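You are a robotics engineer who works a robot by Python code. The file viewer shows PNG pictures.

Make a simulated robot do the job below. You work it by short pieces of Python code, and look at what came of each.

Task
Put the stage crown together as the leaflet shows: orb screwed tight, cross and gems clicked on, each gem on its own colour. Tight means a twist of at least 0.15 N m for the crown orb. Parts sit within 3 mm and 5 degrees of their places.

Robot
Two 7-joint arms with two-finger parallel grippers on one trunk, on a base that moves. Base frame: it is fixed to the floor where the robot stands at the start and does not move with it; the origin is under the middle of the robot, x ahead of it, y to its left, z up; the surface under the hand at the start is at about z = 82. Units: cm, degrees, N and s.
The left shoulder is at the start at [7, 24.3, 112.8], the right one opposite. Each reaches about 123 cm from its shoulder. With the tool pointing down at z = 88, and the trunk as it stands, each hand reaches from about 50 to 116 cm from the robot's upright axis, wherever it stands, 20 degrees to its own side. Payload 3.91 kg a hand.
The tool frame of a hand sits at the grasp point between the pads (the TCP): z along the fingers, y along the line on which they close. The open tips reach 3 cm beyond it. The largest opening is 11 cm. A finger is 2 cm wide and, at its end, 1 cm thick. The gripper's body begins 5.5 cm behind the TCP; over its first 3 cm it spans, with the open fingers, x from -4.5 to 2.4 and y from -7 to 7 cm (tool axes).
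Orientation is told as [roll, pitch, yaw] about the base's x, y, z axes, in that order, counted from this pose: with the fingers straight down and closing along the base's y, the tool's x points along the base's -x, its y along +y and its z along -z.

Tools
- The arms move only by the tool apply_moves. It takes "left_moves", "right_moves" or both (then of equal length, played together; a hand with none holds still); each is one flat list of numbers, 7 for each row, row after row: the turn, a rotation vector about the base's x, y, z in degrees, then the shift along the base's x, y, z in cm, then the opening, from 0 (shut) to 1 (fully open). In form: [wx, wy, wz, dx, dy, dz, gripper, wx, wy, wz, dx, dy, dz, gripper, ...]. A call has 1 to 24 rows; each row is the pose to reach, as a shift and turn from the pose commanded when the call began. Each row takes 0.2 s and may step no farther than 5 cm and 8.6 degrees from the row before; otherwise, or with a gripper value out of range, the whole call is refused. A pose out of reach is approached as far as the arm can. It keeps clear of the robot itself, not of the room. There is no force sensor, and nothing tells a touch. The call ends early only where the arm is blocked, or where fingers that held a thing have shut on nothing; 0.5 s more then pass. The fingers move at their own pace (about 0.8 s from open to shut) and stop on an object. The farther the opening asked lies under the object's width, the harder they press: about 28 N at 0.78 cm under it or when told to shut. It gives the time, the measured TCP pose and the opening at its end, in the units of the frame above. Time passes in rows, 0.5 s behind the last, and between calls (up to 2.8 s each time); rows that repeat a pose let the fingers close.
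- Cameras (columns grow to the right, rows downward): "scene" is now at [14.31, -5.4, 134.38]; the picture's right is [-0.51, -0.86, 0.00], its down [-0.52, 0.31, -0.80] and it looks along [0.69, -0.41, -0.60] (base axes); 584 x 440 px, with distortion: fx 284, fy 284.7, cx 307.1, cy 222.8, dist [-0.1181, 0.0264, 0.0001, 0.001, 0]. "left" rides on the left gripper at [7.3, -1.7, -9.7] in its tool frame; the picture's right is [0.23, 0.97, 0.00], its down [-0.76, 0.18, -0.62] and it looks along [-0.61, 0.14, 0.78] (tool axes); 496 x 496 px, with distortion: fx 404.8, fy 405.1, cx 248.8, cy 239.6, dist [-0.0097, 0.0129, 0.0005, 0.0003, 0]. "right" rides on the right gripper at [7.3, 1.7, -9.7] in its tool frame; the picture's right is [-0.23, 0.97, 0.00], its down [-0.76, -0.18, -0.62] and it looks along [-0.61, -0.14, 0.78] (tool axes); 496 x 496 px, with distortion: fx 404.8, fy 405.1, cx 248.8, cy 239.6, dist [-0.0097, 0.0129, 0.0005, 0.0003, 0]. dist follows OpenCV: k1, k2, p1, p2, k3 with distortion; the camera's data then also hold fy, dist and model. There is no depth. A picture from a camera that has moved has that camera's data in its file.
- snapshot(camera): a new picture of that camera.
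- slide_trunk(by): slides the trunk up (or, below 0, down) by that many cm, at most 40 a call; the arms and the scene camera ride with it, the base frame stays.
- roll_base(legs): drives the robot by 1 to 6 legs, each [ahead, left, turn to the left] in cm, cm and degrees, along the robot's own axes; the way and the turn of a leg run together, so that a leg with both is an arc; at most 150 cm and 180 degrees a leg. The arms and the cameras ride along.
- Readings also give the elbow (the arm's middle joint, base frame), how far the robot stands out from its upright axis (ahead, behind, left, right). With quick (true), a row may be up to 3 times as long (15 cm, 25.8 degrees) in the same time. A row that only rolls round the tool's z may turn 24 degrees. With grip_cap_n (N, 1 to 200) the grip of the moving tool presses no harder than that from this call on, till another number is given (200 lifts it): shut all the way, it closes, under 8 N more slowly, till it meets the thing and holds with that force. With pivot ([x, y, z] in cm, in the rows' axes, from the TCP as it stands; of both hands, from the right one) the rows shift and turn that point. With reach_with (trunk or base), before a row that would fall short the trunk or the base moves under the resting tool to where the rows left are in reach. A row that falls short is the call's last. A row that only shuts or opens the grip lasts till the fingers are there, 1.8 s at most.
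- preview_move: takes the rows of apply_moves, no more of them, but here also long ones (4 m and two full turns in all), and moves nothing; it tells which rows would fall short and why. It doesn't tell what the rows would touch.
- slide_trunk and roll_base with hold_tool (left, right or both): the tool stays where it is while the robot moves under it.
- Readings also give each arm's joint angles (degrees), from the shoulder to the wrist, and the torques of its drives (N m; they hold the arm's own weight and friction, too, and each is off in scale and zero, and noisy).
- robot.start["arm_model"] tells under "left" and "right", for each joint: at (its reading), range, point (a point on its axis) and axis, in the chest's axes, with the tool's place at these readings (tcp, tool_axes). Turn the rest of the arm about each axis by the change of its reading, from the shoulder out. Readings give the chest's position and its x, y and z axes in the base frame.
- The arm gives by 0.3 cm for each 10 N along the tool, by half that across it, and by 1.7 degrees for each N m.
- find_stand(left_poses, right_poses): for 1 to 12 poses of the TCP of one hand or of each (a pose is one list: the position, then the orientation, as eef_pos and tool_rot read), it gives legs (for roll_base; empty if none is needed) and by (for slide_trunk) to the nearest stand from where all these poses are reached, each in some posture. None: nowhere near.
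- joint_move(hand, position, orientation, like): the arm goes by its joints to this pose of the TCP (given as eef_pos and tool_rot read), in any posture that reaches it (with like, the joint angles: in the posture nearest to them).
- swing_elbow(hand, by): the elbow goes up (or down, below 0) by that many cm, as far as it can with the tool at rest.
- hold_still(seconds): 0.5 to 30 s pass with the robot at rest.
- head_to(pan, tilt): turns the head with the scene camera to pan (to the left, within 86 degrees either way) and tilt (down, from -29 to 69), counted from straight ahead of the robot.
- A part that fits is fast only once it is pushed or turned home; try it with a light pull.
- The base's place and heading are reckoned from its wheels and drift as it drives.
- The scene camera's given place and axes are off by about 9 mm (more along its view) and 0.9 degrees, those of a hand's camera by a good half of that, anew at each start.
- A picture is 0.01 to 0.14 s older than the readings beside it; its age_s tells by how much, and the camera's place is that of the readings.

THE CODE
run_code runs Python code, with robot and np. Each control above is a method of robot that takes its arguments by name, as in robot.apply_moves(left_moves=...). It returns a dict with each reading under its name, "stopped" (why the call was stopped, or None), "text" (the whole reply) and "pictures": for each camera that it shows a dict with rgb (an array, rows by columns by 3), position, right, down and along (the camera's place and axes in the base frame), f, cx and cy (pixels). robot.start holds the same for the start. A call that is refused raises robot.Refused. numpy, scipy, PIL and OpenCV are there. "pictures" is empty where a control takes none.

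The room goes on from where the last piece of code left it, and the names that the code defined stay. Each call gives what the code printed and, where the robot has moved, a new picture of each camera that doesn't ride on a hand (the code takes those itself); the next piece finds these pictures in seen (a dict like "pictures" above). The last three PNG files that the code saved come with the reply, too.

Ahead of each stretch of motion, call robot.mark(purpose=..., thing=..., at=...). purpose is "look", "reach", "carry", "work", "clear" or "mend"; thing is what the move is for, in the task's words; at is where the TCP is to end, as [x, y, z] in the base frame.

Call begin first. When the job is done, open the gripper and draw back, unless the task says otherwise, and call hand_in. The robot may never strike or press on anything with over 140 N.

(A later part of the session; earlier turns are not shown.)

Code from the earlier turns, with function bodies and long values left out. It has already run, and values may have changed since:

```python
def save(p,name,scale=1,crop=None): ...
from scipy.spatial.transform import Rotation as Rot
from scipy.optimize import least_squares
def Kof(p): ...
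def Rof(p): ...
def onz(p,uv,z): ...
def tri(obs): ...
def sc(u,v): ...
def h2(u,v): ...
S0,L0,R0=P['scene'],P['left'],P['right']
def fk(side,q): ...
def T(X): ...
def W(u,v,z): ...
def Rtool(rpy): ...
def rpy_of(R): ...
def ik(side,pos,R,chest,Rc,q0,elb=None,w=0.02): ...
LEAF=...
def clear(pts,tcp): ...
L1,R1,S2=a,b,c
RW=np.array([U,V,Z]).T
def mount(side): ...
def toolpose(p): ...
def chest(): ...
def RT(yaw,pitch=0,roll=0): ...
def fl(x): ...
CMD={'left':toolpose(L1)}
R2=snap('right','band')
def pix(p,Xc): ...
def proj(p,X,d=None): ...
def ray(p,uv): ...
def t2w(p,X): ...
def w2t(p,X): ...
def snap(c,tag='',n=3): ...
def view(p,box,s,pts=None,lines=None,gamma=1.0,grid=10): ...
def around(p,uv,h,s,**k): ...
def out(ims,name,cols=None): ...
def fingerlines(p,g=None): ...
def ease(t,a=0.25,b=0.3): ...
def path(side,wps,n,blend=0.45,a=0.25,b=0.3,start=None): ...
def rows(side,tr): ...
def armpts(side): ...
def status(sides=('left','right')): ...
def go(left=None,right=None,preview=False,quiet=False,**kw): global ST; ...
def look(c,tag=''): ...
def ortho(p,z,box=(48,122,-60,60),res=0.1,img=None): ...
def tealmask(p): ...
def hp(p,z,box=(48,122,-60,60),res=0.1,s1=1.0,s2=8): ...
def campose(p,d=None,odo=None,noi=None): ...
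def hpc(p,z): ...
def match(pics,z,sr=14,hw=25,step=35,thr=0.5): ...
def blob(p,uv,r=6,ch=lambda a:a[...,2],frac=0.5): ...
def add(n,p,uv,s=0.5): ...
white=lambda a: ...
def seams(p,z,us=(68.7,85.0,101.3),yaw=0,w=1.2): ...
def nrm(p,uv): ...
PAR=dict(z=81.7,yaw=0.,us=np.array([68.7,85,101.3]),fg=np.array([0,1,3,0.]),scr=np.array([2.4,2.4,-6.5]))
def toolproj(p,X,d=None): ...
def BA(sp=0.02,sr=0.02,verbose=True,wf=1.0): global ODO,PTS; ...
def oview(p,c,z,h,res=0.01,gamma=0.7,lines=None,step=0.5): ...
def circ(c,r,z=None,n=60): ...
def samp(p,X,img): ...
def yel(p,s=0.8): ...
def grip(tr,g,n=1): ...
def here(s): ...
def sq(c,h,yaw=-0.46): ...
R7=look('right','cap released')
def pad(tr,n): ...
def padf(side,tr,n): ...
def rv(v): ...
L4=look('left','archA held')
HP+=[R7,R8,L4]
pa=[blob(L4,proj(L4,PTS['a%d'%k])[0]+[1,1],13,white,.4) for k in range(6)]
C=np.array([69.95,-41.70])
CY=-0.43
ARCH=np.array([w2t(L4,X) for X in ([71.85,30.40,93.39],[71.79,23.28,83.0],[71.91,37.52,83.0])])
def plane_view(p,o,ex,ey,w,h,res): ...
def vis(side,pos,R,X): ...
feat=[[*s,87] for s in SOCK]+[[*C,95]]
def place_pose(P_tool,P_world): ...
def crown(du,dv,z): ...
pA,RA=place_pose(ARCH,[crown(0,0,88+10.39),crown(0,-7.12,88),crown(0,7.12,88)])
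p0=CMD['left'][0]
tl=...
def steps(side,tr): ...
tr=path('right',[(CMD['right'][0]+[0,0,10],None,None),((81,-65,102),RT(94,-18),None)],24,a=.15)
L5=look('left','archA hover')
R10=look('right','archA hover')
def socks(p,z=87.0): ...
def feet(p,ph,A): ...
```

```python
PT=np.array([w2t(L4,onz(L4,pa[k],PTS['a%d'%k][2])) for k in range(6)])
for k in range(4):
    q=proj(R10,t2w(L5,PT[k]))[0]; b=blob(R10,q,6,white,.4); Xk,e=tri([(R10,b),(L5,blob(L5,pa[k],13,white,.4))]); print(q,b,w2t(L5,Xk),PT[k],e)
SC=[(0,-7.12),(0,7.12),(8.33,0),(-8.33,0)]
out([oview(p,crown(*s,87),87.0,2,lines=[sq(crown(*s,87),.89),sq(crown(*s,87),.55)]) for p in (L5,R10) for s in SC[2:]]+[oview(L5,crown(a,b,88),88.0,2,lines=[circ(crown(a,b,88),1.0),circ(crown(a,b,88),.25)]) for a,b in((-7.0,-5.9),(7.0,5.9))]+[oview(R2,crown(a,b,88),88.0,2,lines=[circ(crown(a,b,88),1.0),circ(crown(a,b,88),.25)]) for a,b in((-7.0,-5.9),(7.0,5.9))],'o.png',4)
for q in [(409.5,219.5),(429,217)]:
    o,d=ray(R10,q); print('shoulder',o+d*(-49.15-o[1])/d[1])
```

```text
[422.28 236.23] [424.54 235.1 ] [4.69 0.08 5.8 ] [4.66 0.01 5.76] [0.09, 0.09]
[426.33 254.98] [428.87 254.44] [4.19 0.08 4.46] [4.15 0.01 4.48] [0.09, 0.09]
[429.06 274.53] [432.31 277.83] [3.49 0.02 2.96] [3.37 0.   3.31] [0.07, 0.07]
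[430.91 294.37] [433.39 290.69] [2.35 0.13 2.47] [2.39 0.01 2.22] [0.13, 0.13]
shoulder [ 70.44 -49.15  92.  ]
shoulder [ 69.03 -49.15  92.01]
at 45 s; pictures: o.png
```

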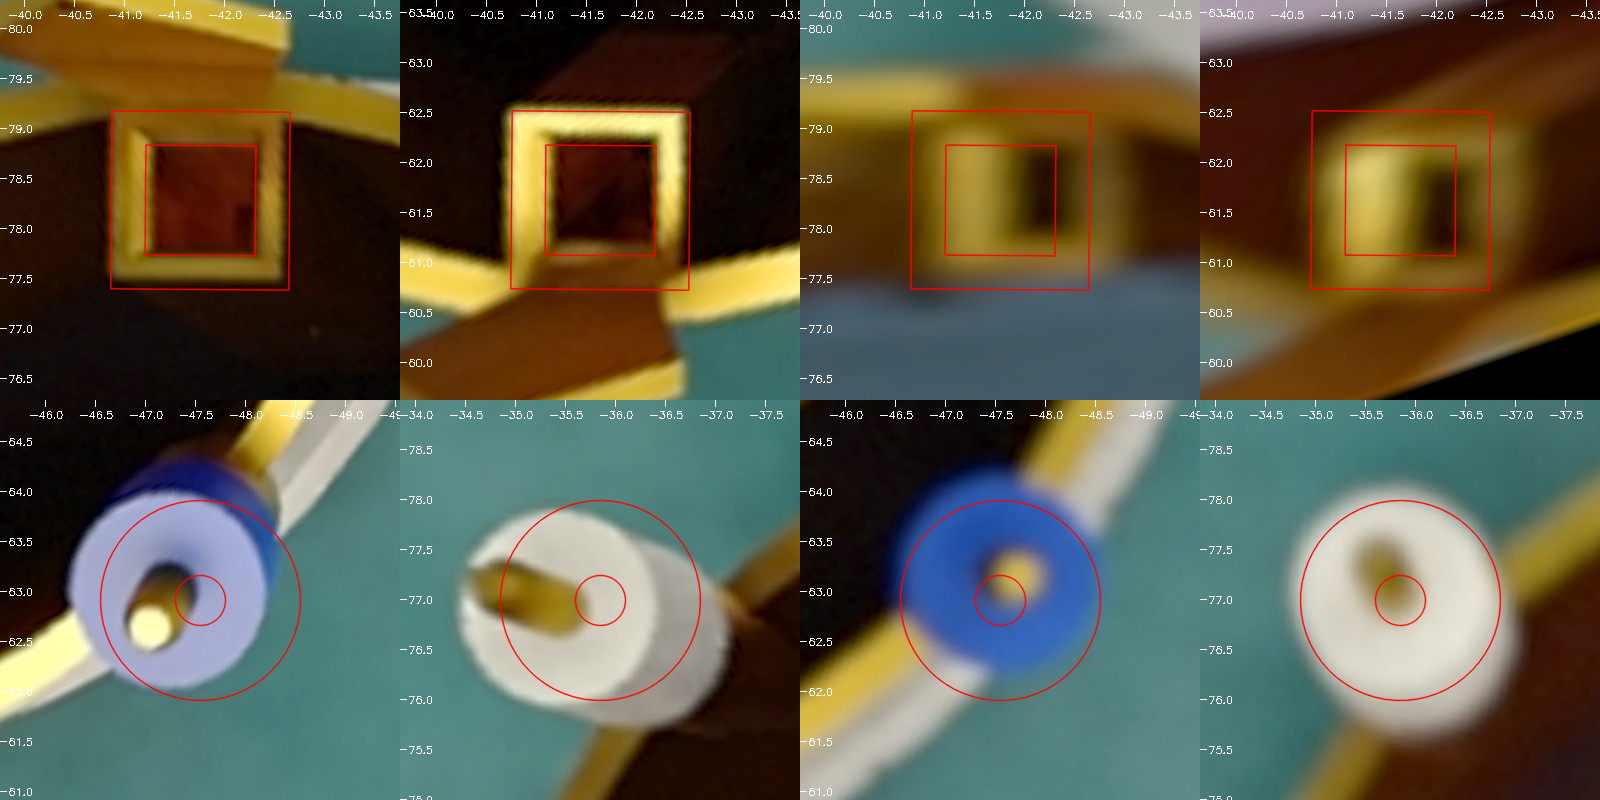

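```python
from scipy.ndimage import map_coordinates
def fitcirc(p,c,z,r,w=0.3,angs=None,fixr=False,it=3):
    c=np.array(c[:2],float); angs=np.radians(np.arange(0,360,6) if angs is None else angs); I=np.sqrt(p['rgb'].astype(float))
    for k in range(it):
        rr=r+np.linspace(-w,w,61); G=np.stack([c[0]+np.outer(np.cos(angs),rr),c[1]+np.outer(np.sin(angs),rr),np.full((len(angs),61),z)],-1); q=proj(p,G.reshape(-1,3))
        v=np.stack([map_coordinates(I[...,ch],[q[:,1],q[:,0]],order=3,mode='nearest') for ch in range(3)],-1).reshape(len(angs),61,3)
        g=np.linalg.norm(np.gradient(v,axis=1),axis=2); j=g.argmax(1); ok=(j>0)&(j<60)&((q>0)&(q<495)).all(1).reshape(len(angs),61).all(1); E=G[np.arange(len(angs)),j][ok,:2]
        s=least_squares(lambda x:np.r_[np.linalg.norm(E-x[:2],axis=1)-(r if fixr else x[2]),0.01*(x[2]-r)],[*c,r],loss='cauchy',f_scale=0.02); c=s.x[:2]; r=s.x[2]; w=max(w*0.55,0.09)
    return np.array([*c,z]),r,(np.abs(s.fun)<.03).mean()
POST={'blue':(-6.8,-5.8),'white':(6.8,5.8),'red':(-6.8,5.8),'green':(6.8,-5.8)}
ims=[];cand=[]
for n,ps in dict(blue=(R2,L5),white=(R0,R2,R7,L5),red=(R2,),green=(R0,R1,R2)).items():
    for p in ps:
        c,r,f=fitcirc(p,crown(*POST[n],0),88.6,0.97,.25); print(n,p['i'],c,round(r,3),round(f,2)); cand.append((n,p,c)); ims.append(oview(p,c,88.6,1.6,lines=[circ(c,r)]))
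out(ims,'o.png',5)
out([around(R10,proj(R10,crown(*POST['blue'],88.6))[0]-[10,0],30,10,gamma=.7),around(R10,(450,255),30,10,gamma=.7),around(R10,(300,235),30,10,gamma=.7)],'r.png')
```

```text
blue 3 [ 63.21 -47.44  88.6 ] 0.985 0.67
blue 18 [ 63.25 -47.33  88.6 ] 0.96 0.89
white -2 [ 76.86 -35.91  88.6 ] 1.006 0.87
white 3 [ 76.86 -35.89  88.6 ] 1.0 0.88
white 14 [ 76.76 -36.03  88.6 ] 0.848 0.48
white 18 [ 76.76 -35.89  88.6 ] 0.948 0.98
red 3 [ 63.24 -35.92  88.6 ] 1.025 0.58
green -2 [ 76.68 -47.58  88.6 ] 0.971 0.55
green 1 [ 76.63 -47.57  88.6 ] 1.043 0.66
green 3 [ 76.69 -47.56  88.6 ] 0.914 0.78
at 45 s; pictures: o.png, r.png
```

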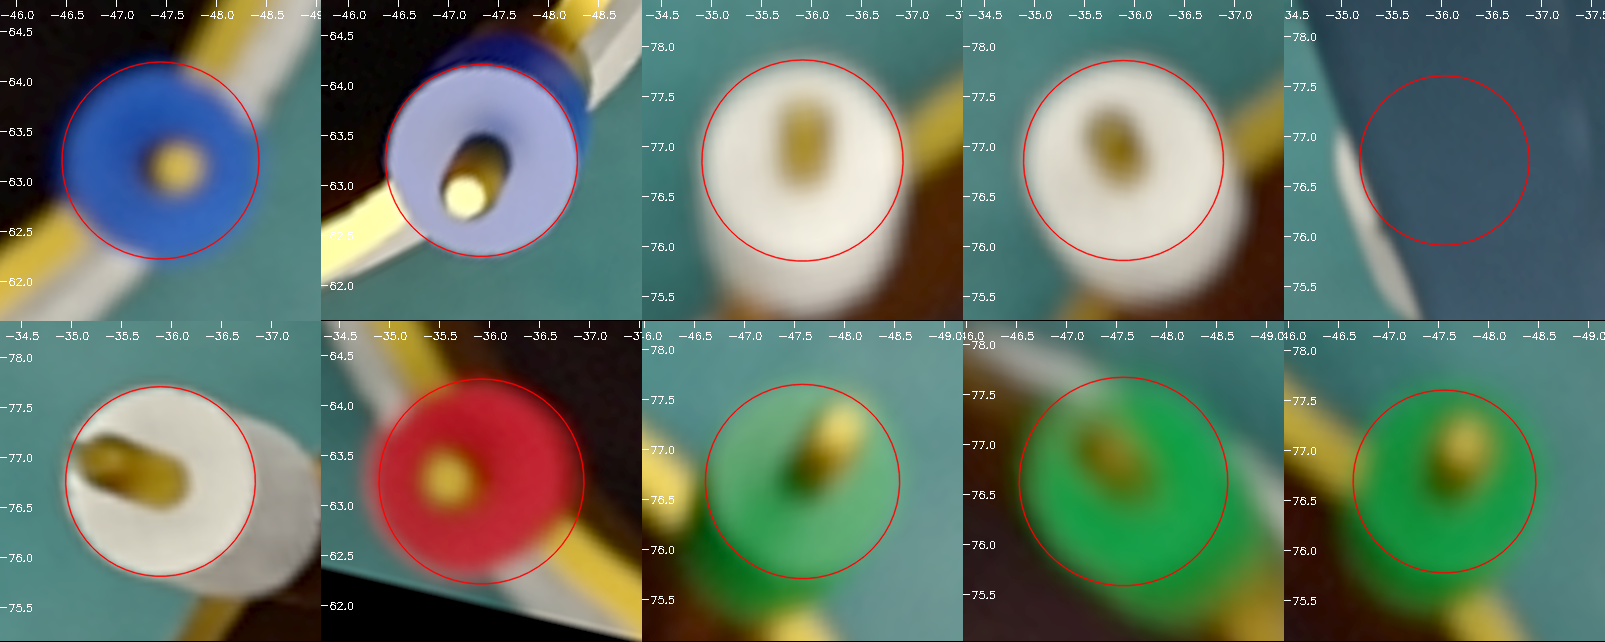

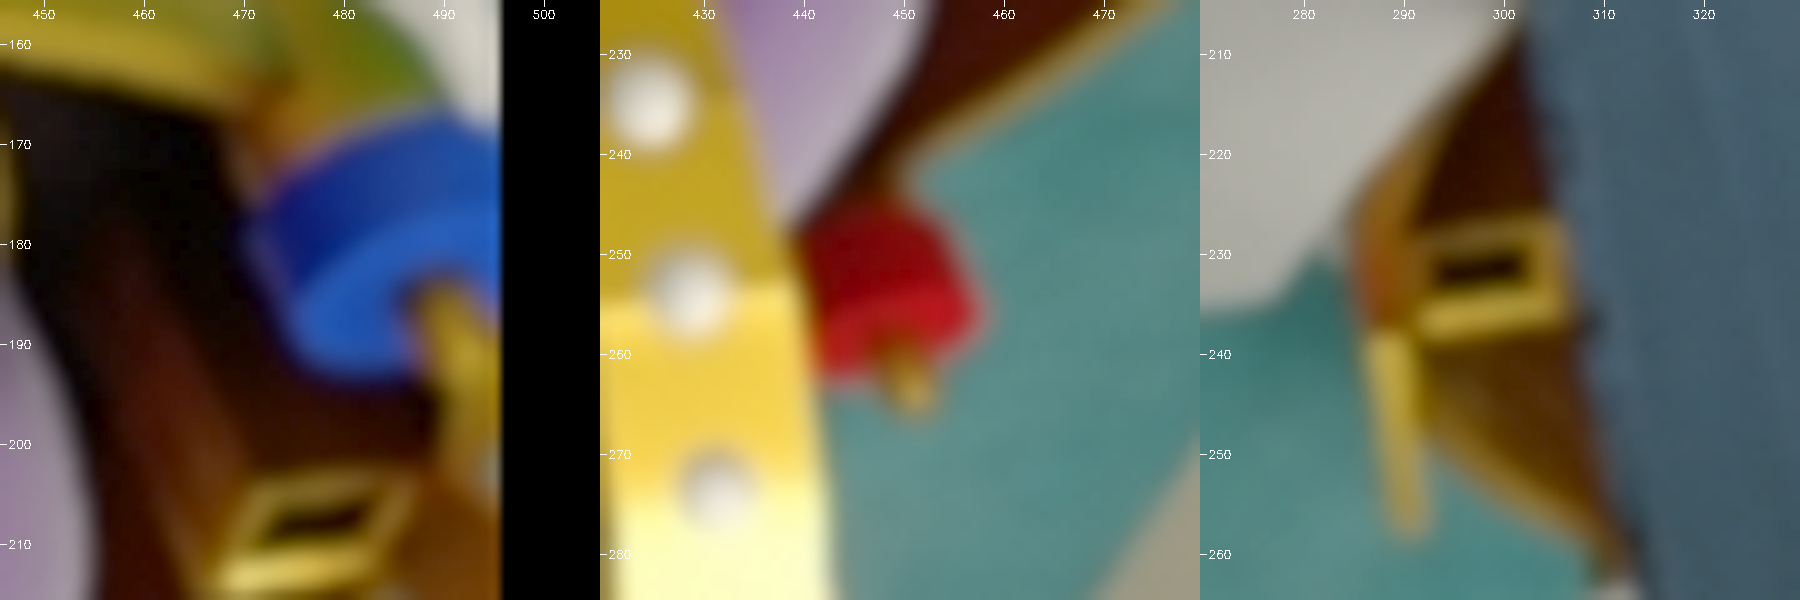

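```python
for n,p,c in cand:
    if p is R7 or n=='red': continue
    add(n,p,proj(p,c)[0],.5)
def addw(n,p,X,s=0.7): add(n,p,proj(p,X)[0],s)
addw('red',R2,(63.27,-35.78,88.6)); add('red',R10,(449,258.3),1)
addw('sF',L5,(78.35,-41.71,87));addw('sN',L5,(61.70,-41.58,87));addw('sF',R7,(78.23,-41.78,87));addw('sF',R2,(78.30,-41.755,87));addw('sN',R2,(61.57,-41.635,87))
add('sF',R10,(297.7,232.8),.7);add('sN',R10,(476.6,208.6),.7)
addw('sR',R7,(69.89,-48.81,87));addw('sL',R7,(70.0,-34.6,87));addw('sR',R2,(69.9,-48.83,87));addw('sL',R2,(70.0,-34.58,87))
for k,q in enumerate([(424.6,235.0),(428.8,254.0),(431.3,273.6)]):
    add('p%d'%k,R10,q,1); add('p%d'%k,L5,blob(L5,pa[k],13,white,.4),1)
HP+=[L5,R10]; TR=match(HP,82.36,sr=6); SEAM=sum([seams(p,82.36,PAR['us'],PAR['yaw'],0.7) for p in HP],[])
BA(sp=0.03,sr=0.04)
```

```text
{'left': array([ 0.26,  0.29,  0.32,  0.12, -0.18, -0.43]), 'right': array([ 0.18,  0.07,  0.27,  0.11, -0.06, -0.06]), 'scene': array([ 0.,  0.,  0.,  0., -0.,  0.])} 
sd [0.02 0.09 0.1  0.06 0.05 0.07 0.02 0.09 0.1  0.06 0.05 0.04 0.6  0.6  0.6  0.6  0.6  0.6 ] 
odo [-0.01  0.29 -0.27] {'z': np.float64(82.19012799809683), 'yaw': np.float64(-0.009400607310971353), 'us': array([ 68.69,  84.89, 101.18]), 'fg': array([0.02, 0.96, 2.7 , 0.07]), 'scr': array([ 2.38,  2.5 , -6.66])} sd 0.12495640101294918 [0.03 0.01 0.13 0.01]
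track med 0.14564209170642517 seam rms 0.2715628130217891 fing [-0.15 -0.29 -0.12  0.71  0.53 -0.08 -0.03 -1.31 -0.15  0.    0.53  0.45 -0.33 -0.34 -0.9   0.14  0.56  0.72  0.4   0.11  0.59 -0.87  0.99 -0.61
  0.04  0.54  0.29  1.41 -0.39 -0.03 -0.54 -0.34 -0.12 -0.8   0.56  0.31] [ 1.34  0.64 -0.01 -1.12 -1.07  0.36  0.27] [ 0.1  -0.21 -1.12  0.02  0.13 -0.21 -0.87  0.44]
a0 [71.76 22.81 88.02] [0.01 0.01]
a1 [71.76 23.32 89.31] [0.01 0.01]
a2 [71.77 24.1  90.48] [0.03 0.02]
a3 [71.76 25.11 91.57] [0.03 0.02]
a4 [71.79 26.34 92.36] [0.06 0.04]
a5 [71.79 27.73 92.92] [0.19 0.13]
a6 [71.86 33.   92.9 ] [0.09 0.06]
a7 [71.88 34.41 92.29] [0.02 0.01]
b2 [78.69 23.02 91.03] [0.06 0.04]
b3 [78.71 24.27 92.08] [0.29 0.18 0.17]
b4 [78.73 25.72 93.04] [0.12 0.07]
b5 [78.75 27.38 93.66] [0.14 0.09]
b6 [78.81 33.2  93.65] [0.13 0.09]
b7 [78.86 34.91 92.97] [0.1  0.07]
knob [108.56 -22.73  92.58] [0.15 0.39]
bd1 [61.8  20.08 82.76] [0.37 0.44]
bd2 [61.97 40.89 82.92] [0.04 0.05]
bossA [71.83 30.38 93.2 ] [0.36 0.5 ]
bossB [78.8  30.33 93.95] [0.21 0.32]
c1 [65.14 25.08 88.05] [0.14 0.25]
c2 [64.51 25.06 88.09] [0.17 0.29]
c3 [64.44 26.98 87.91] [0.03 0.06]
c4 [65.15 27.81 87.13] [0.12 0.18 0.19]
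c5 [64.54 27.79 87.2 ] [0.12 0.23 0.17]
c6 [65.14 24.18 85.45] [0.04 0.07]
c7 [64.49 24.22 87.12] [0.09 0.16]
c8 [65.21 27.72 85.51] [0.13 0.22]
h1 [78.23 38.24 84.24] [0.35 0.53]
h2 [77.82 37.8  82.9 ] [0.2 0.3]
w1 [106.14 -40.88  83.05] [0.33 0.55]
w2 [107.73 -40.98  82.95] [0.07 0.11]
w3 [108.75 -42.16  83.04] [0.67 1.12]
blue [ 63.17 -47.43  88.38] [0.96 0.62]
white [ 76.79 -35.9   88.39] [0.42 0.72 0.79]
green [ 76.62 -47.58  88.42] [0.2  0.37 0.39]
red [ 63.18 -35.8   88.44] [0.4  0.76]
sF [ 78.37 -41.77  86.67] [1.08 1.03 0.8  0.83]
sN [ 61.52 -41.6   86.62] [1.1  0.75 0.98]
sR [ 69.85 -48.85  86.79] [0.11 0.21]
sL [ 69.94 -34.6   86.87] [0.06 0.12]
p0 [ 69.92 -49.17  93.35] [0.59 0.3 ]
p1 [ 69.92 -48.67  94.65] [0.67 0.31]
p2 [ 69.92 -47.89  95.81] [0.49 0.21]
7 right [-0.01  0.   -0.01  0.    0.01 -0.01]
4 left [-0.01 -0.   -0.   -0.01  0.02 -0.  ]
16 right [ 0.03 -0.01  0.02 -0.01 -0.02 -0.  ]
19 right [ 0.02  0.01 -0.01 -0.   -0.01 -0.05]
-2 right [-0.    0.02 -0.01  0.03  0.01  0.02]
1 right [ 0.  0. -0.  0.  0.  0.]
10 right [-0.02  0.01 -0.02 -0.    0.04  0.01]
3 right [ 0.01  0.   -0.01  0.   -0.01 -0.01]
6 left [-0.02  0.04  0.01  0.05  0.02  0.02]
-1 left [ 0.   -0.02 -0.01 -0.02 -0.   -0.02]
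14 right [ 0.    0.    0.   -0.   -0.    0.01]
18 left [-0.02 -0.05  0.03 -0.    0.   -0.  ]
15 left [ 0.01 -0.01  0.   -0.   -0.   -0.01]
at 45 s; pictures: none, as the robot has not moved
```

```python
C=np.array([69.93,-41.70]); CY=-0.45; ZS=86.78
p,R=CMD['left']; p=p+[-0.04,-0.13,0]; R=rv([0,0,-0.33])@R
go(left=path('left',[(p-[0,0,.5],R,None),(p-[0,0,2.0],None,None)],6,b=.5))
L6=look('left');R11=look('right')
print([blob(L6,q,13,white,.4)-blob(L5,q,13,white,.4) for q in pa[:4]])
out([view(L6,(0,0,496,380),2,lines=socks(L6,ZS),pts=pa,gamma=.8,grid=50),view(R11,(270,100,496,330),4,lines=socks(R11,ZS),gamma=.8,grid=50)],'l.png')
```

```text
t 46.0 stopped None trunk [-72.2, 21.8]
left cmd [ 69.89 -44.71  97.31] [ 0.   -0.19 89.24] read [ 69.9  -44.51  97.52] [-0.1 -0.3 89.5] gap 1.38
   q [84.0, -0.7, -96.1, 100.6, -97.6, 85.3, 12.0] tau [39.39, 0.34, 16.63, -0.42, -0.43, 0.62, 0.25] elbow [ 76.   5. 122.] clr [ 8.  6.  8. 16.]
pic 21 left [ 69.84 -44.5   97.44] [-0.03 -0.25 89.4 ] off cmd [-0.05  0.21  0.13] [ 0.06 -0.03  0.16]
pic 22 right [ 81.03 -65.02 102.03] [ -0.17 -18.11  94.35] off cmd [ 0.03 -0.02  0.03] [ 0.12 -0.15  0.3 ]
[array([-0.2 , -0.15]), array([-0.11, -0.13]), array([-0.16, -0.03]), array([-0.07, -0.07])]
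at 46 s; pictures: scene, l.png
```

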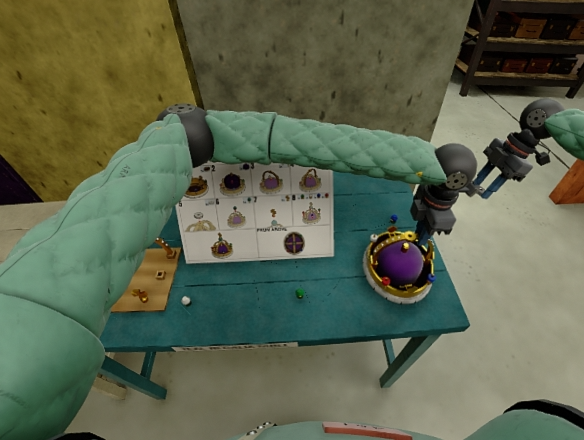

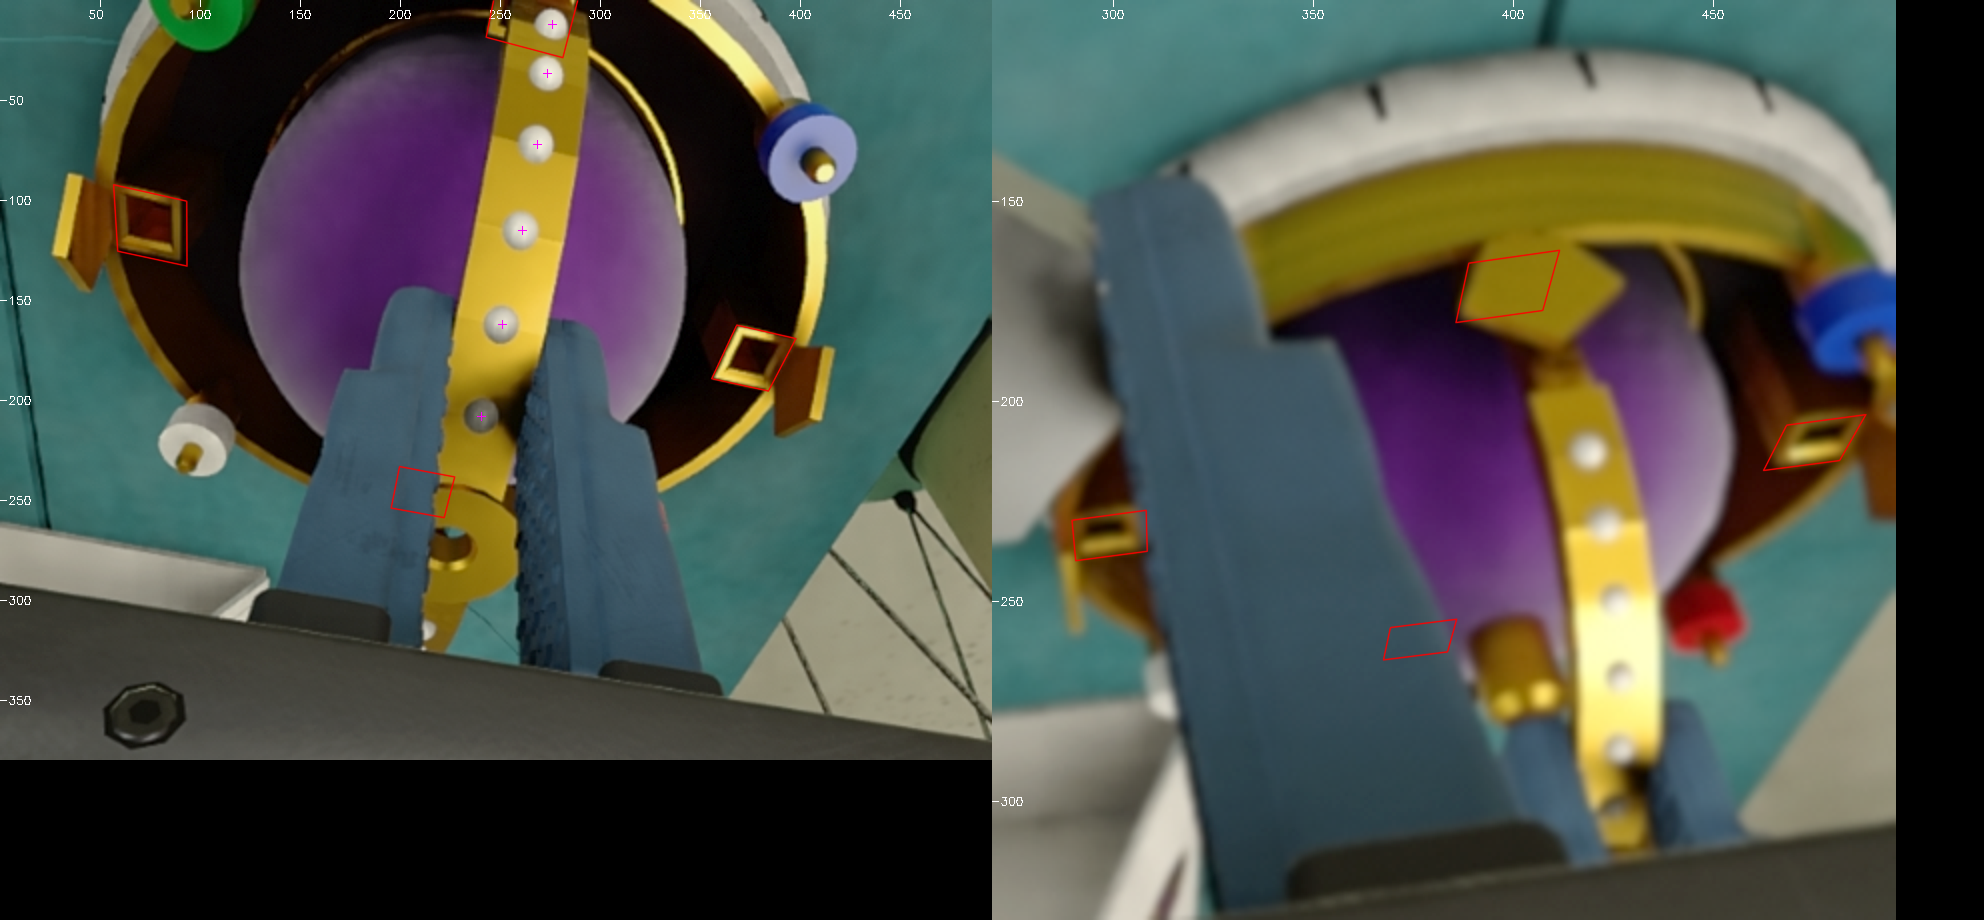

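```python
p,R=CMD['left']
go(left=path('left',[(p+[0.04,0,-1.6],None,None)],5,b=.6))
L7=look('left');R12=look('right')
print([blob(L7,q,13,white,.4)-blob(L5,q,13,white,.4) for q in pa[:4]])
out([view(L7,(0,0,496,380),2,lines=socks(L7,ZS),pts=pa,gamma=.8,grid=50),view(R12,(270,100,496,330),4,lines=socks(R12,ZS),gamma=.8,grid=50)],'l.png')
```

```text
t 47.2 stopped None trunk [-72.2, 21.8]
left cmd [ 69.93 -44.71  95.71] [ 0.   -0.19 89.24] read [ 69.8  -44.59  95.88] [ 0.  -0.4 89.4] gap 1.38
   q [83.1, -0.9, -96.9, 100.0, -98.4, 84.6, 11.7] tau [40.2, -0.14, 16.69, -0.7, -0.65, 0.54, 0.23] elbow [ 76.   6. 121.] clr [ 7.  6.  8. 16.]
pic 23 left [ 69.84 -44.6   95.82] [-0.01 -0.33 89.52] off cmd [-0.09  0.11  0.11] [ 0.14 -0.01  0.28]
pic 24 right [ 81.02 -65.04 102.03] [ -0.17 -18.12  94.35] off cmd [ 0.02 -0.04  0.03] [ 0.13 -0.15  0.3 ]
[array([-0.32, -0.1 ]), array([-0.2 , -0.14]), array([-0.24, -0.05]), array([-0.11, -0.05])]
at 47 s; pictures: scene, l.png
```

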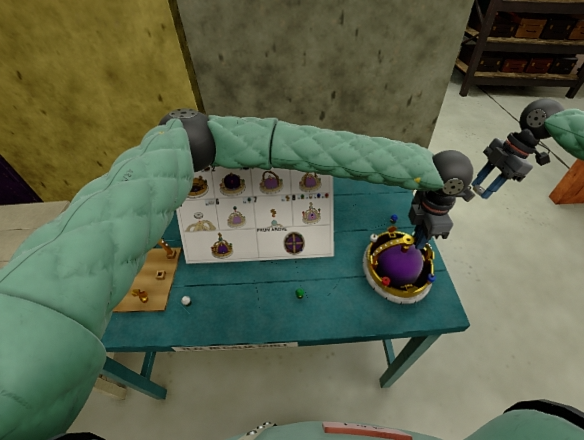

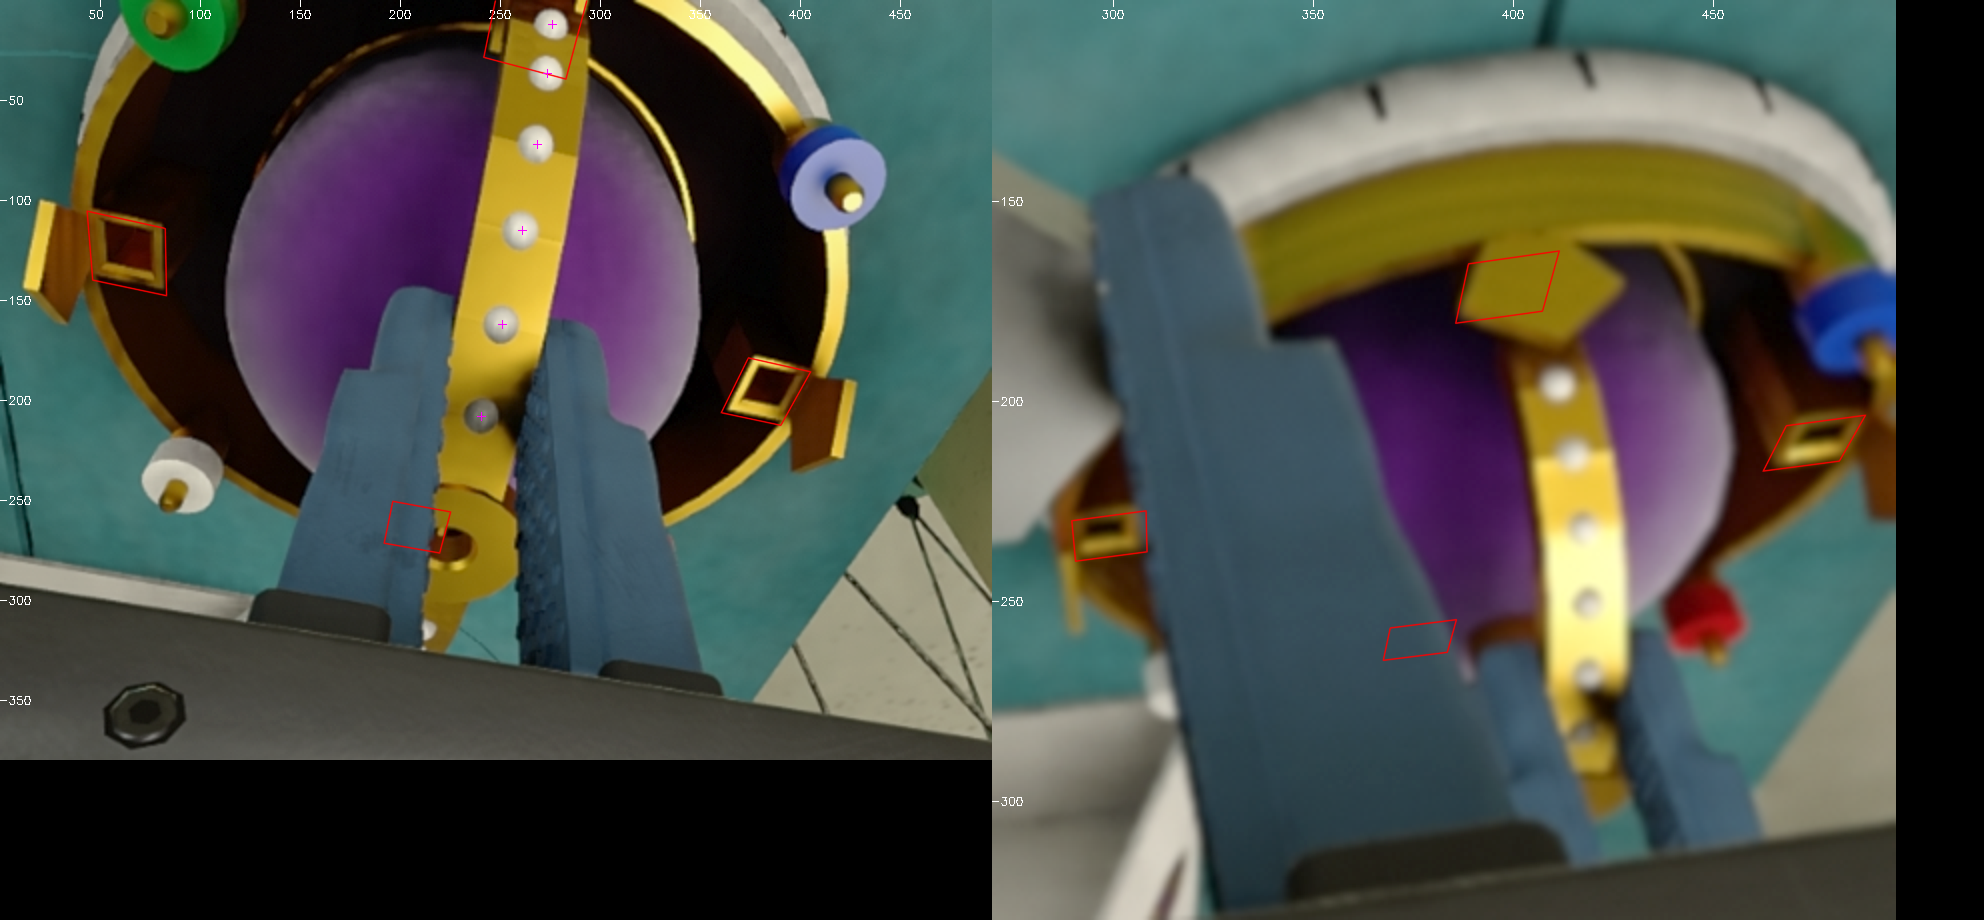

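```python
p,R=CMD['left']
go(left=path('left',[(p+[0.03,0,-0.55],None,None)],3,b=.6))
L8=look('left');R13=look('right')
print([blob(L8,q,13,white,.4)-blob(L5,q,13,white,.4) for q in pa[:4]])
print([blob(p,q,6,white,.4) for p,q in((R12,(411,196)),(R13,(409,191)))])
out([view(L8,(0,0,496,380),2,lines=socks(L8,ZS),pts=pa,gamma=.8,grid=50),view(R13,(270,100,496,330),4,lines=socks(R13,ZS),gamma=.8,grid=50)],'l.png')
```

```text
t 48.1 stopped None trunk [-72.2, 21.8]
left cmd [ 69.96 -44.71  95.16] [ 0.   -0.19 89.24] read [ 69.76 -44.68  95.7 ] [-0.3 -0.3 89.5] gap 1.38
   q [83.0, -0.9, -97.2, 100.0, -98.9, 84.4, 11.8] tau [37.63, 0.42, 13.56, -0.84, -0.14, 0.34, 0.04] elbow [ 76.   5. 121.] clr [ 7.  6.  8. 16.]
pic 25 left [ 69.89 -44.62  95.52] [-0.3  -0.34 89.45] off cmd [-0.07  0.09  0.36] [ 0.14 -0.31  0.2 ]
pic 26 right [ 81.   -65.01 102.04] [ -0.18 -18.11  94.35] off cmd [ 0.   -0.01  0.04] [ 0.12 -0.16  0.3 ]
[array([-0.48, -0.11]), array([-0.33, -0.11]), array([-0.32, -0.08]), array([-0.21, -0.07])]
[array([411.2 , 195.97]), array([409.64, 192.54])]
at 48 s; pictures: scene, l.png
```

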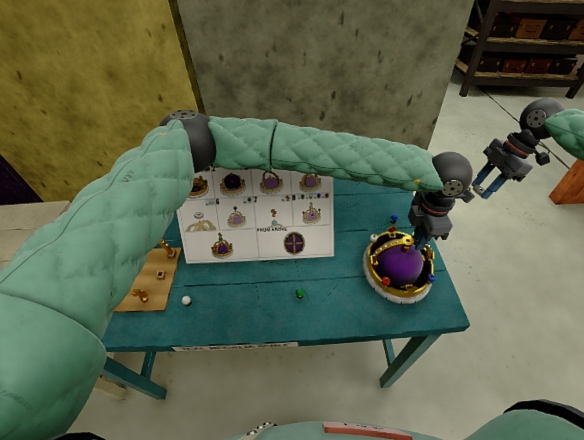

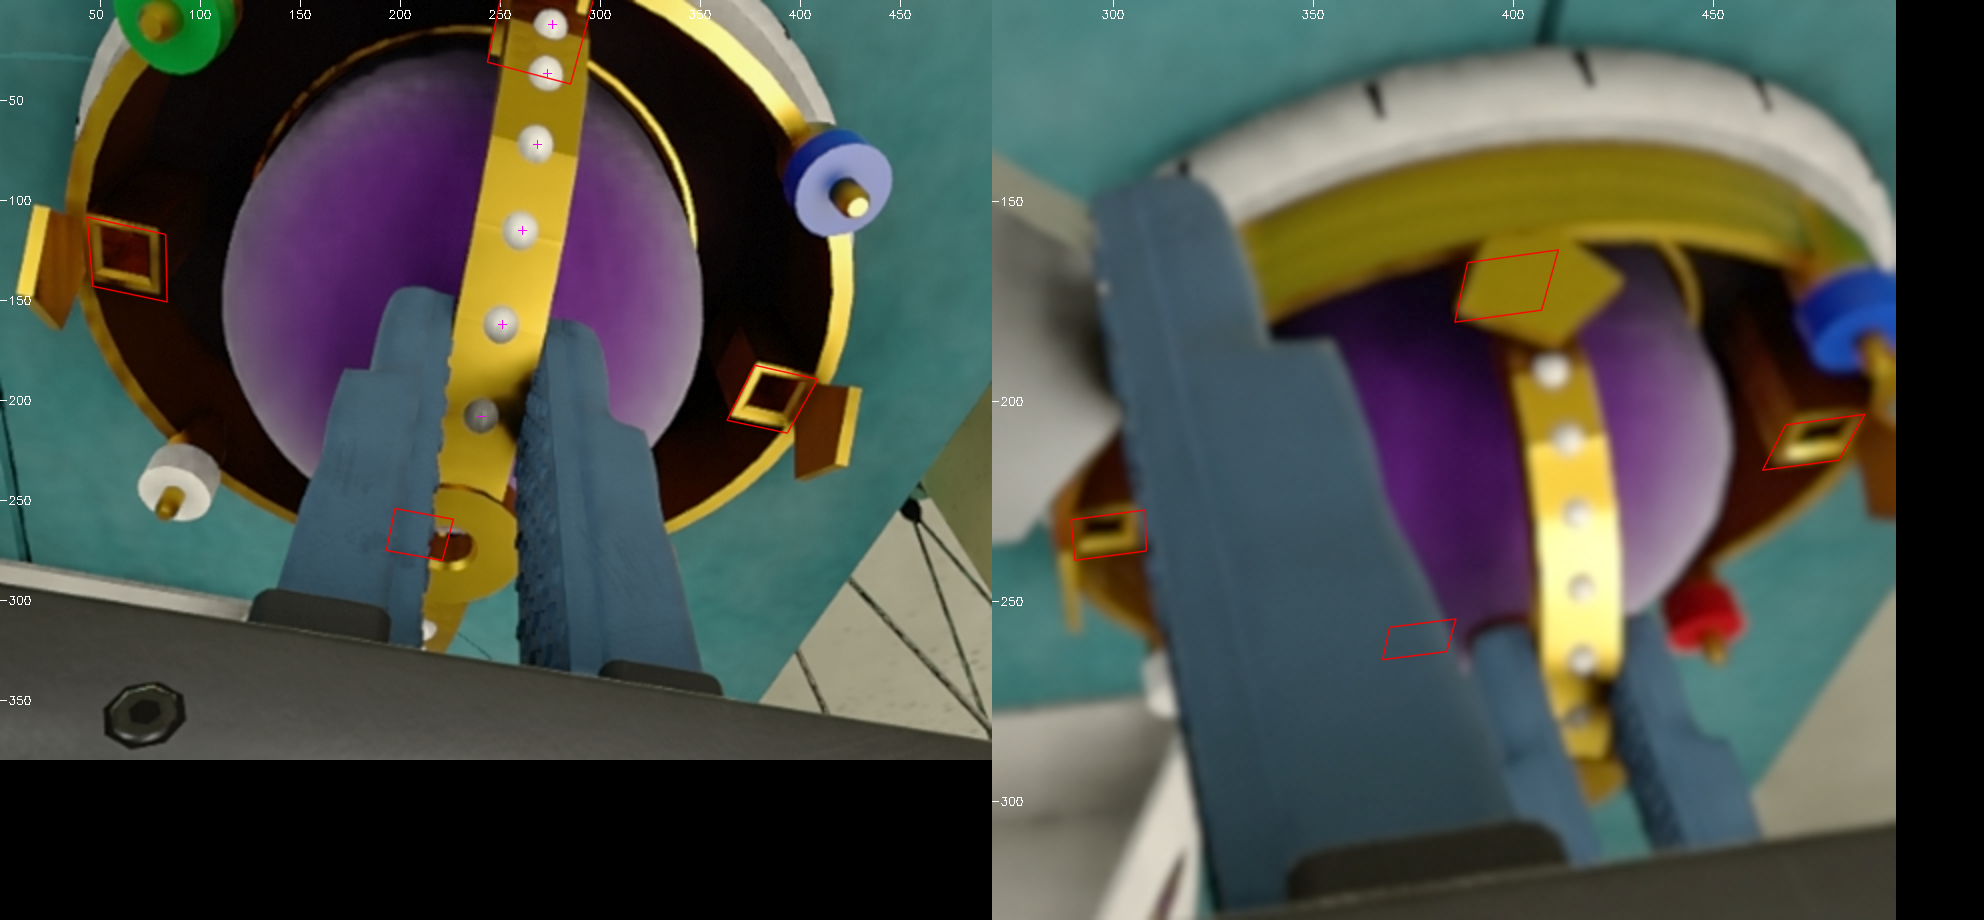

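```python
CMD['left']=(CMD['left'][0]+[-0.06,0.13,0.07],rv([0.1,-0.08,0.28])@CMD['left'][1])
p0,R0_=CMD['left']
robot.mark(purpose='clear',thing='short arch',at=fl(RW@(p0+[0,0,8])))
go(left=[(p0,R0_,4.2)],quiet=True)
L9=look('left','archA released')
gB=np.array([78.825,33.28,94.75])
robot.mark(purpose='reach',thing='long arch',at=fl(RW@gB))
tl=path('left',[(p0+[0,0,7.5],None,None),((71,19,104),RT(89.4),None),(gB+[0,0,6.5],None,None),(gB+[0,0,4.5],None,None)],24,a=.17,b=.22); print(steps('left',tl))
go(tl)
L10=look('left','archB pre');R14=look('right','archA in')
out([view(L10,(0,0,496,380),2,pts=proj(L10,[PTS['b%d'%k] for k in range(2,8)]),lines=[proj(L10,circ(PTS['bossB'],1.4))],gamma=.8,grid=50),view(R14,(270,100,496,330),4,lines=socks(R14,ZS)+[proj(R14,circ([*C,94.7],1.4))],gamma=.8,grid=50)],'l.png')
```

```text
pic 27 left [ 69.96 -44.65  95.16] [-0.25 -0.29 89.42] off cmd [ 0.06 -0.07 -0.07] [-0.   -0.17 -0.1 ]
(np.float64(4.542611805919719), np.float64(0.031504584913444))
t 54.9 stopped None trunk [-72.2, 21.8]
left cmd [78.83 33.28 99.25] [ 0.   0.  89.4] read [78.9  33.24 99.42] [-0.1 -0.1 89.4] gap 4.17
   q [86.0, 77.6, -95.6, 116.6, -95.5, 81.5, -50.6] tau [21.84, 6.3, 15.35, -1.49, -0.51, 0.51, 0.29] elbow [ 38.  62. 126.] clr [54. 45. 15. 10.]
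pic 28 left [78.87 33.31 99.31] [-0.14 -0.19 89.46] off cmd [0.04 0.03 0.06] [ 0.19 -0.15  0.06]
pic 29 right [ 80.93 -64.95 102.05] [ -0.11 -18.18  94.27] off cmd [-0.07  0.05  0.05] [ 0.19 -0.09  0.24]
at 55 s; pictures: scene, l.png
```

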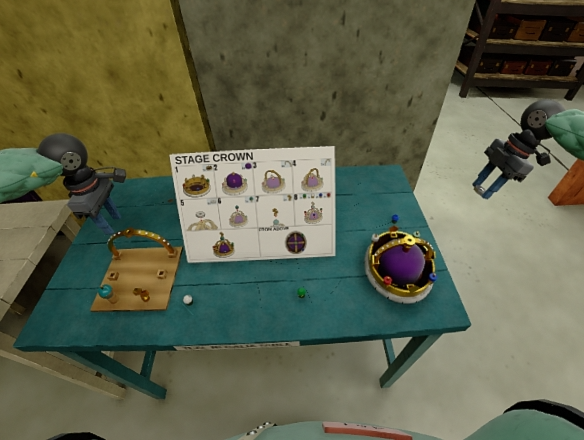

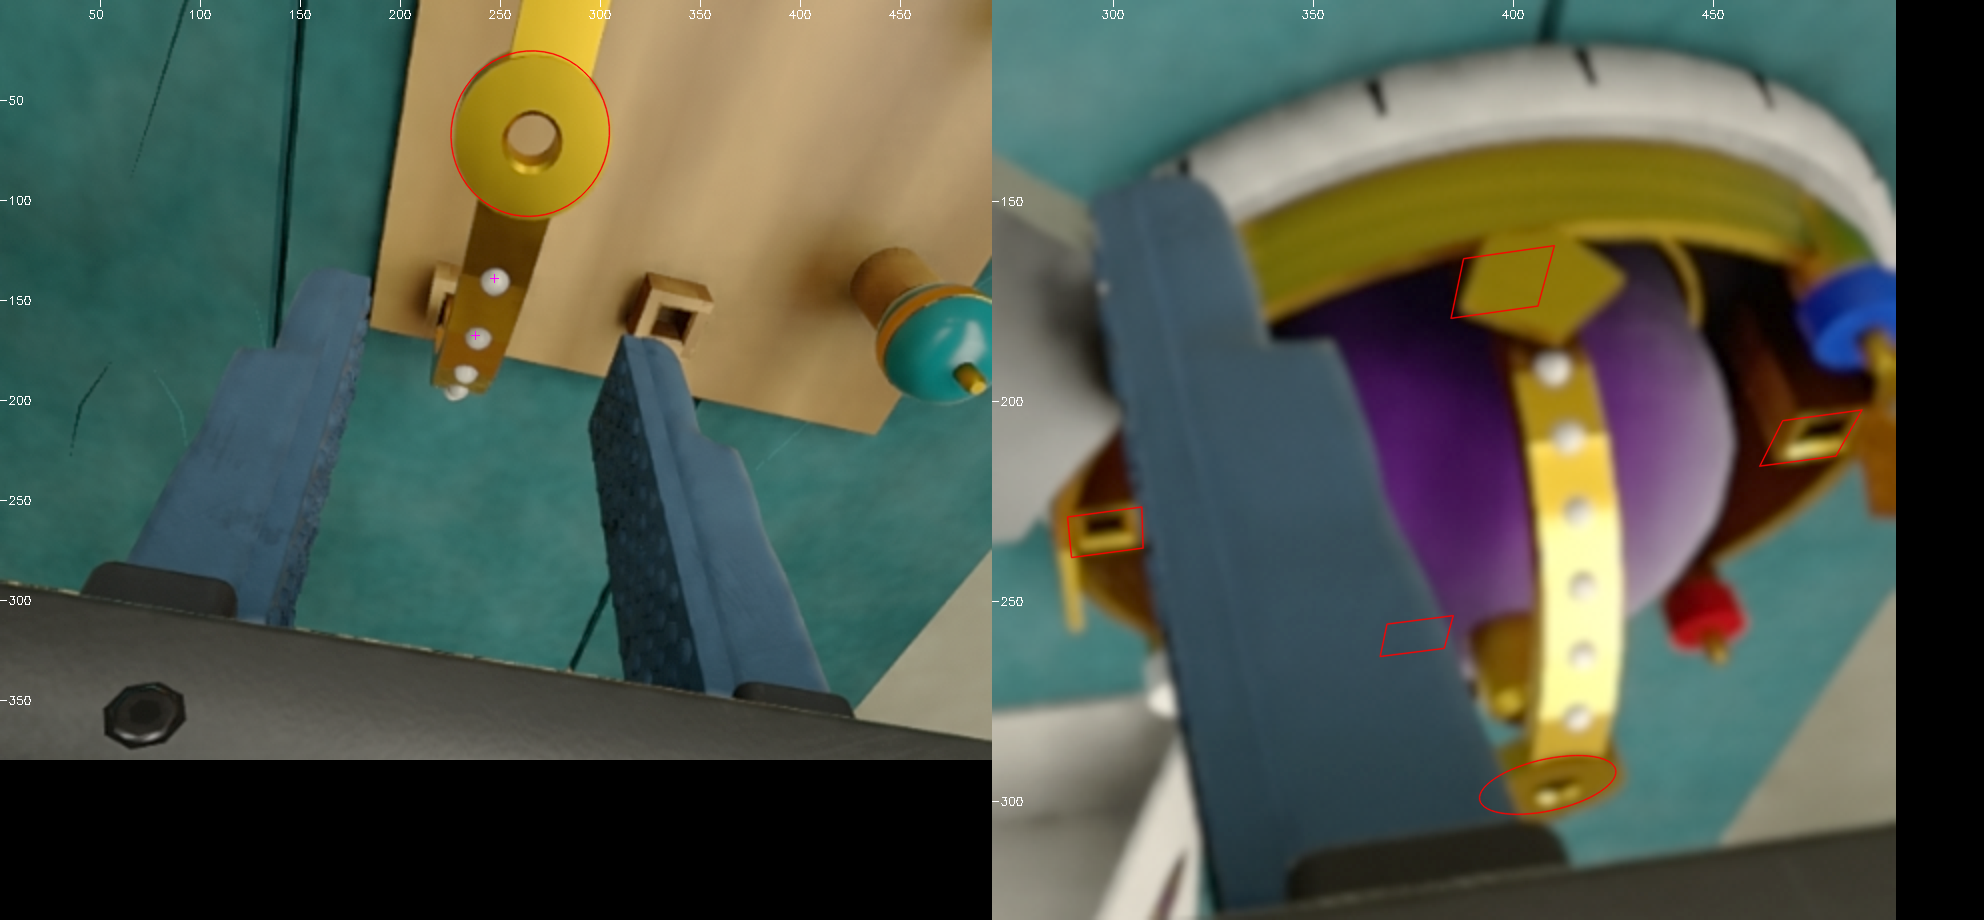

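```python
c,r,f=fitcirc(L10,PTS['bossB'],93.95,1.37,.2); print(c,r,f); addw('bossB',L10,c,.5)
go(left=grip(path('left',[(gB+[-0.05,0,-0.03],None,None)],5,b=.6),0))
L11=look('left','archB held')
c,r,f=fitcirc(L11,PTS['bossB'],93.95,1.37,.2); print(c,r,f,w2t(L11,c)); cB=c
out(view(L11,(0,0,496,380),3,pts=proj(L11,[PTS['b%d'%k] for k in range(2,8)]),lines=[proj(L11,circ(c,r))],gamma=.8,grid=50),'l.png')
```

```text
[78.76 30.38 93.95] 1.3958140248142583 0.8333333333333334
t 57.1 stopped None trunk [-72.2, 21.8]
left cmd [78.78 33.28 94.72] [ 0.   0.  89.4] read [78.76 33.22 94.81] [ 0.1 -0.1 89.5] gap 1.34
   q [84.1, 76.7, -98.7, 115.5, -97.9, 77.3, -50.3] tau [22.34, 6.24, 15.01, -0.58, -0.55, 0.77, 0.2] elbow [ 39.  62. 125.] clr [54. 44. 13.  9.]
pic 30 left [78.95 33.16 94.74] [-0.06 -0.09 89.45] off cmd [ 0.17 -0.12  0.02] [ 0.09 -0.06  0.05]
[78.94 30.28 93.95] 1.3961873429304474 0.8852459016393442 [ 2.89 -0.02  0.79]
at 57 s; pictures: scene, l.png
```

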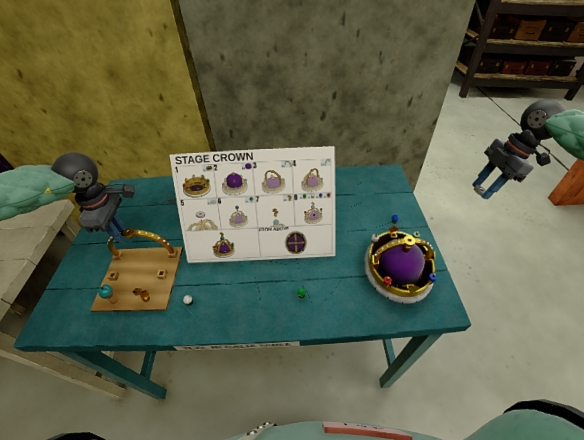

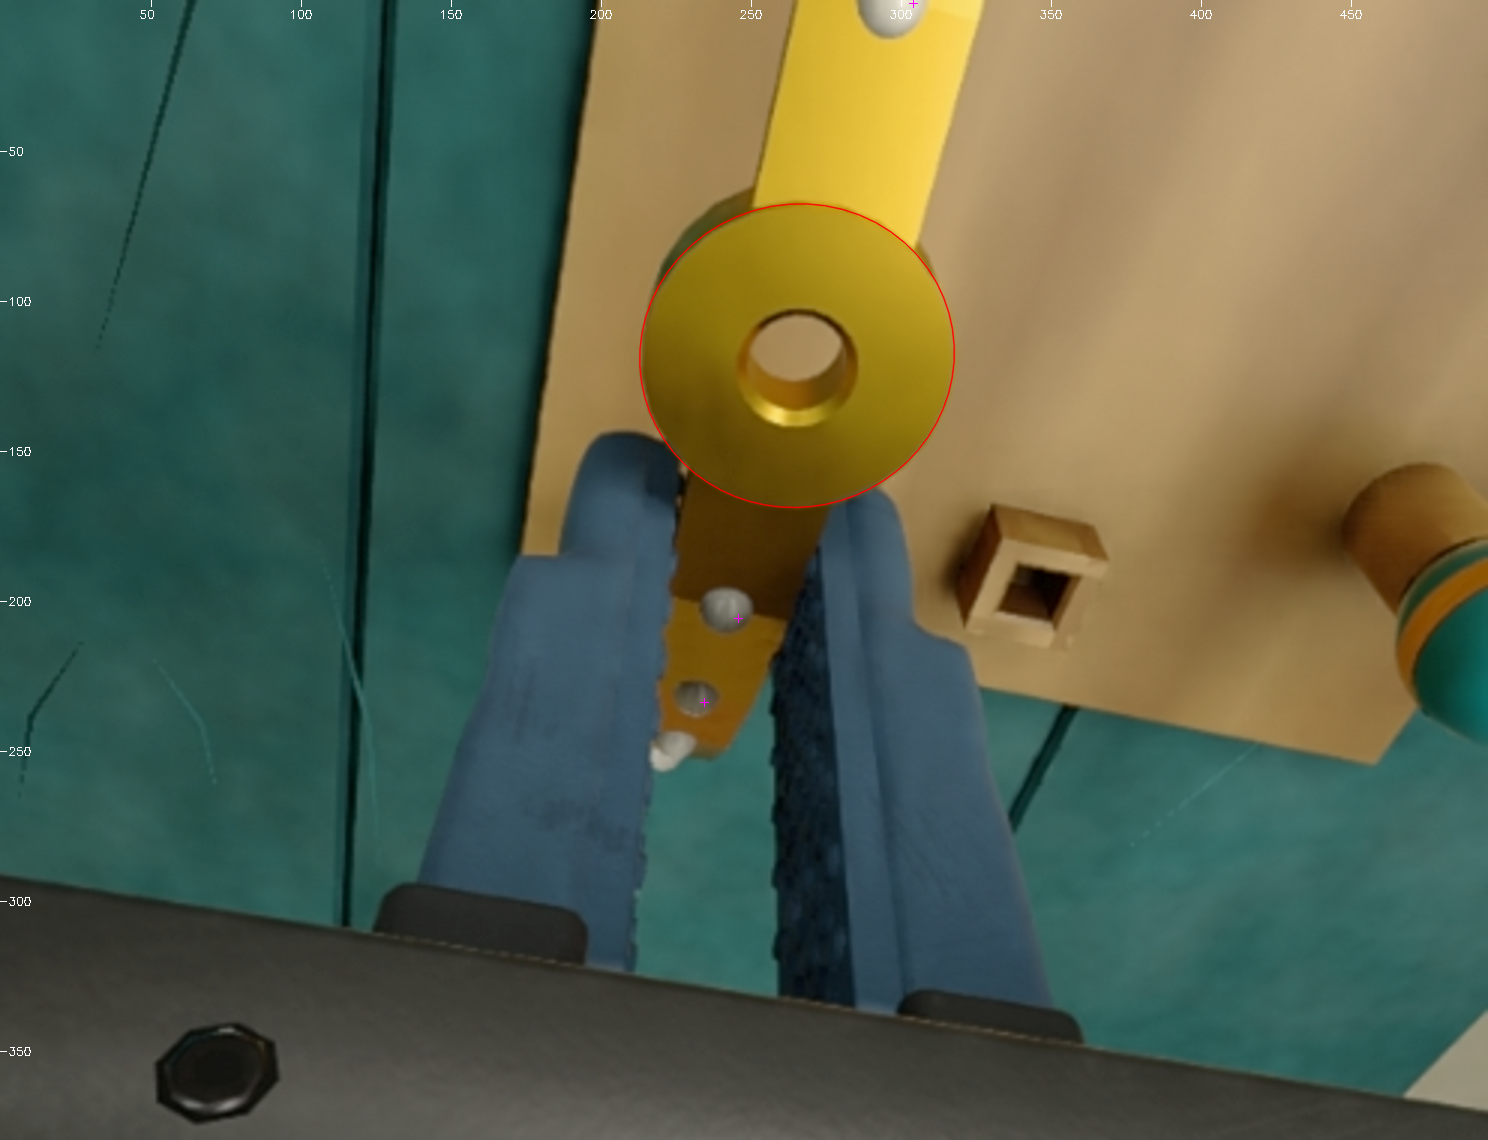

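```python
ARB=np.array([w2t(L11,X) for X in (cB,cB+[-.08,-8.36,-11.15],cB+[.08,8.36,-11.15])]); print(ARB); ARB[:,1]=0
pB,RB=place_pose(ARB,[crown(0,0,87.8+11.15),crown(-8.36,0,87.8),crown(8.36,0,87.8)]); print(pB,rpy_of(RB))
p0=CMD['left'][0]
robot.mark(purpose='carry',thing='long arch',at=fl(RW@(pB-[0,0,3.5])))
tl=path('left',[(p0+[0,0,7],None,None),((69.5,22,104),RT(75),None),((69,-20,106),RB,None),((pB[0],pB[1],106),None,None),(pB,None,None)],32,a=.2,b=.25); print(steps('left',tl))
def body(p,R): return np.array([[x,y,z] for x in(-4.5,2.4) for y in(-7,7) for z in(-5.5,-10)]+[[x,y,z] for x in(7,11.5) for y in(-4.5,1) for z in(-8,-13)])@R.T+p
LT=T(LEAF); print(min(np.linalg.norm(LT[:,None]-np.r_[body(p,R),ARB@R.T+p][None],axis=2).min() for p,R,g in tl))
tl=path('left',[(p0+[0,0,7],None,None),((69.5,22,104),RT(75),None),((69,-20,105),RB,None),((pB[0],pB[1],105),None,None)],24,a=.2,b=.17); print(steps('left',tl))
```

```text
[[ 2.89 -0.02  0.79]
 [11.26 -0.   11.92]
 [-5.46 -0.   11.95]]
[ 72.82 -41.72  99.74] [-0.   -0.09 -0.45]
(np.float64(4.298015146810035), np.float64(6.795836060977696))
3.932911452041051
(np.float64(5.182071342077452), np.float64(8.445436490857938))
at 57 s; pictures: none, as the robot has not moved
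```

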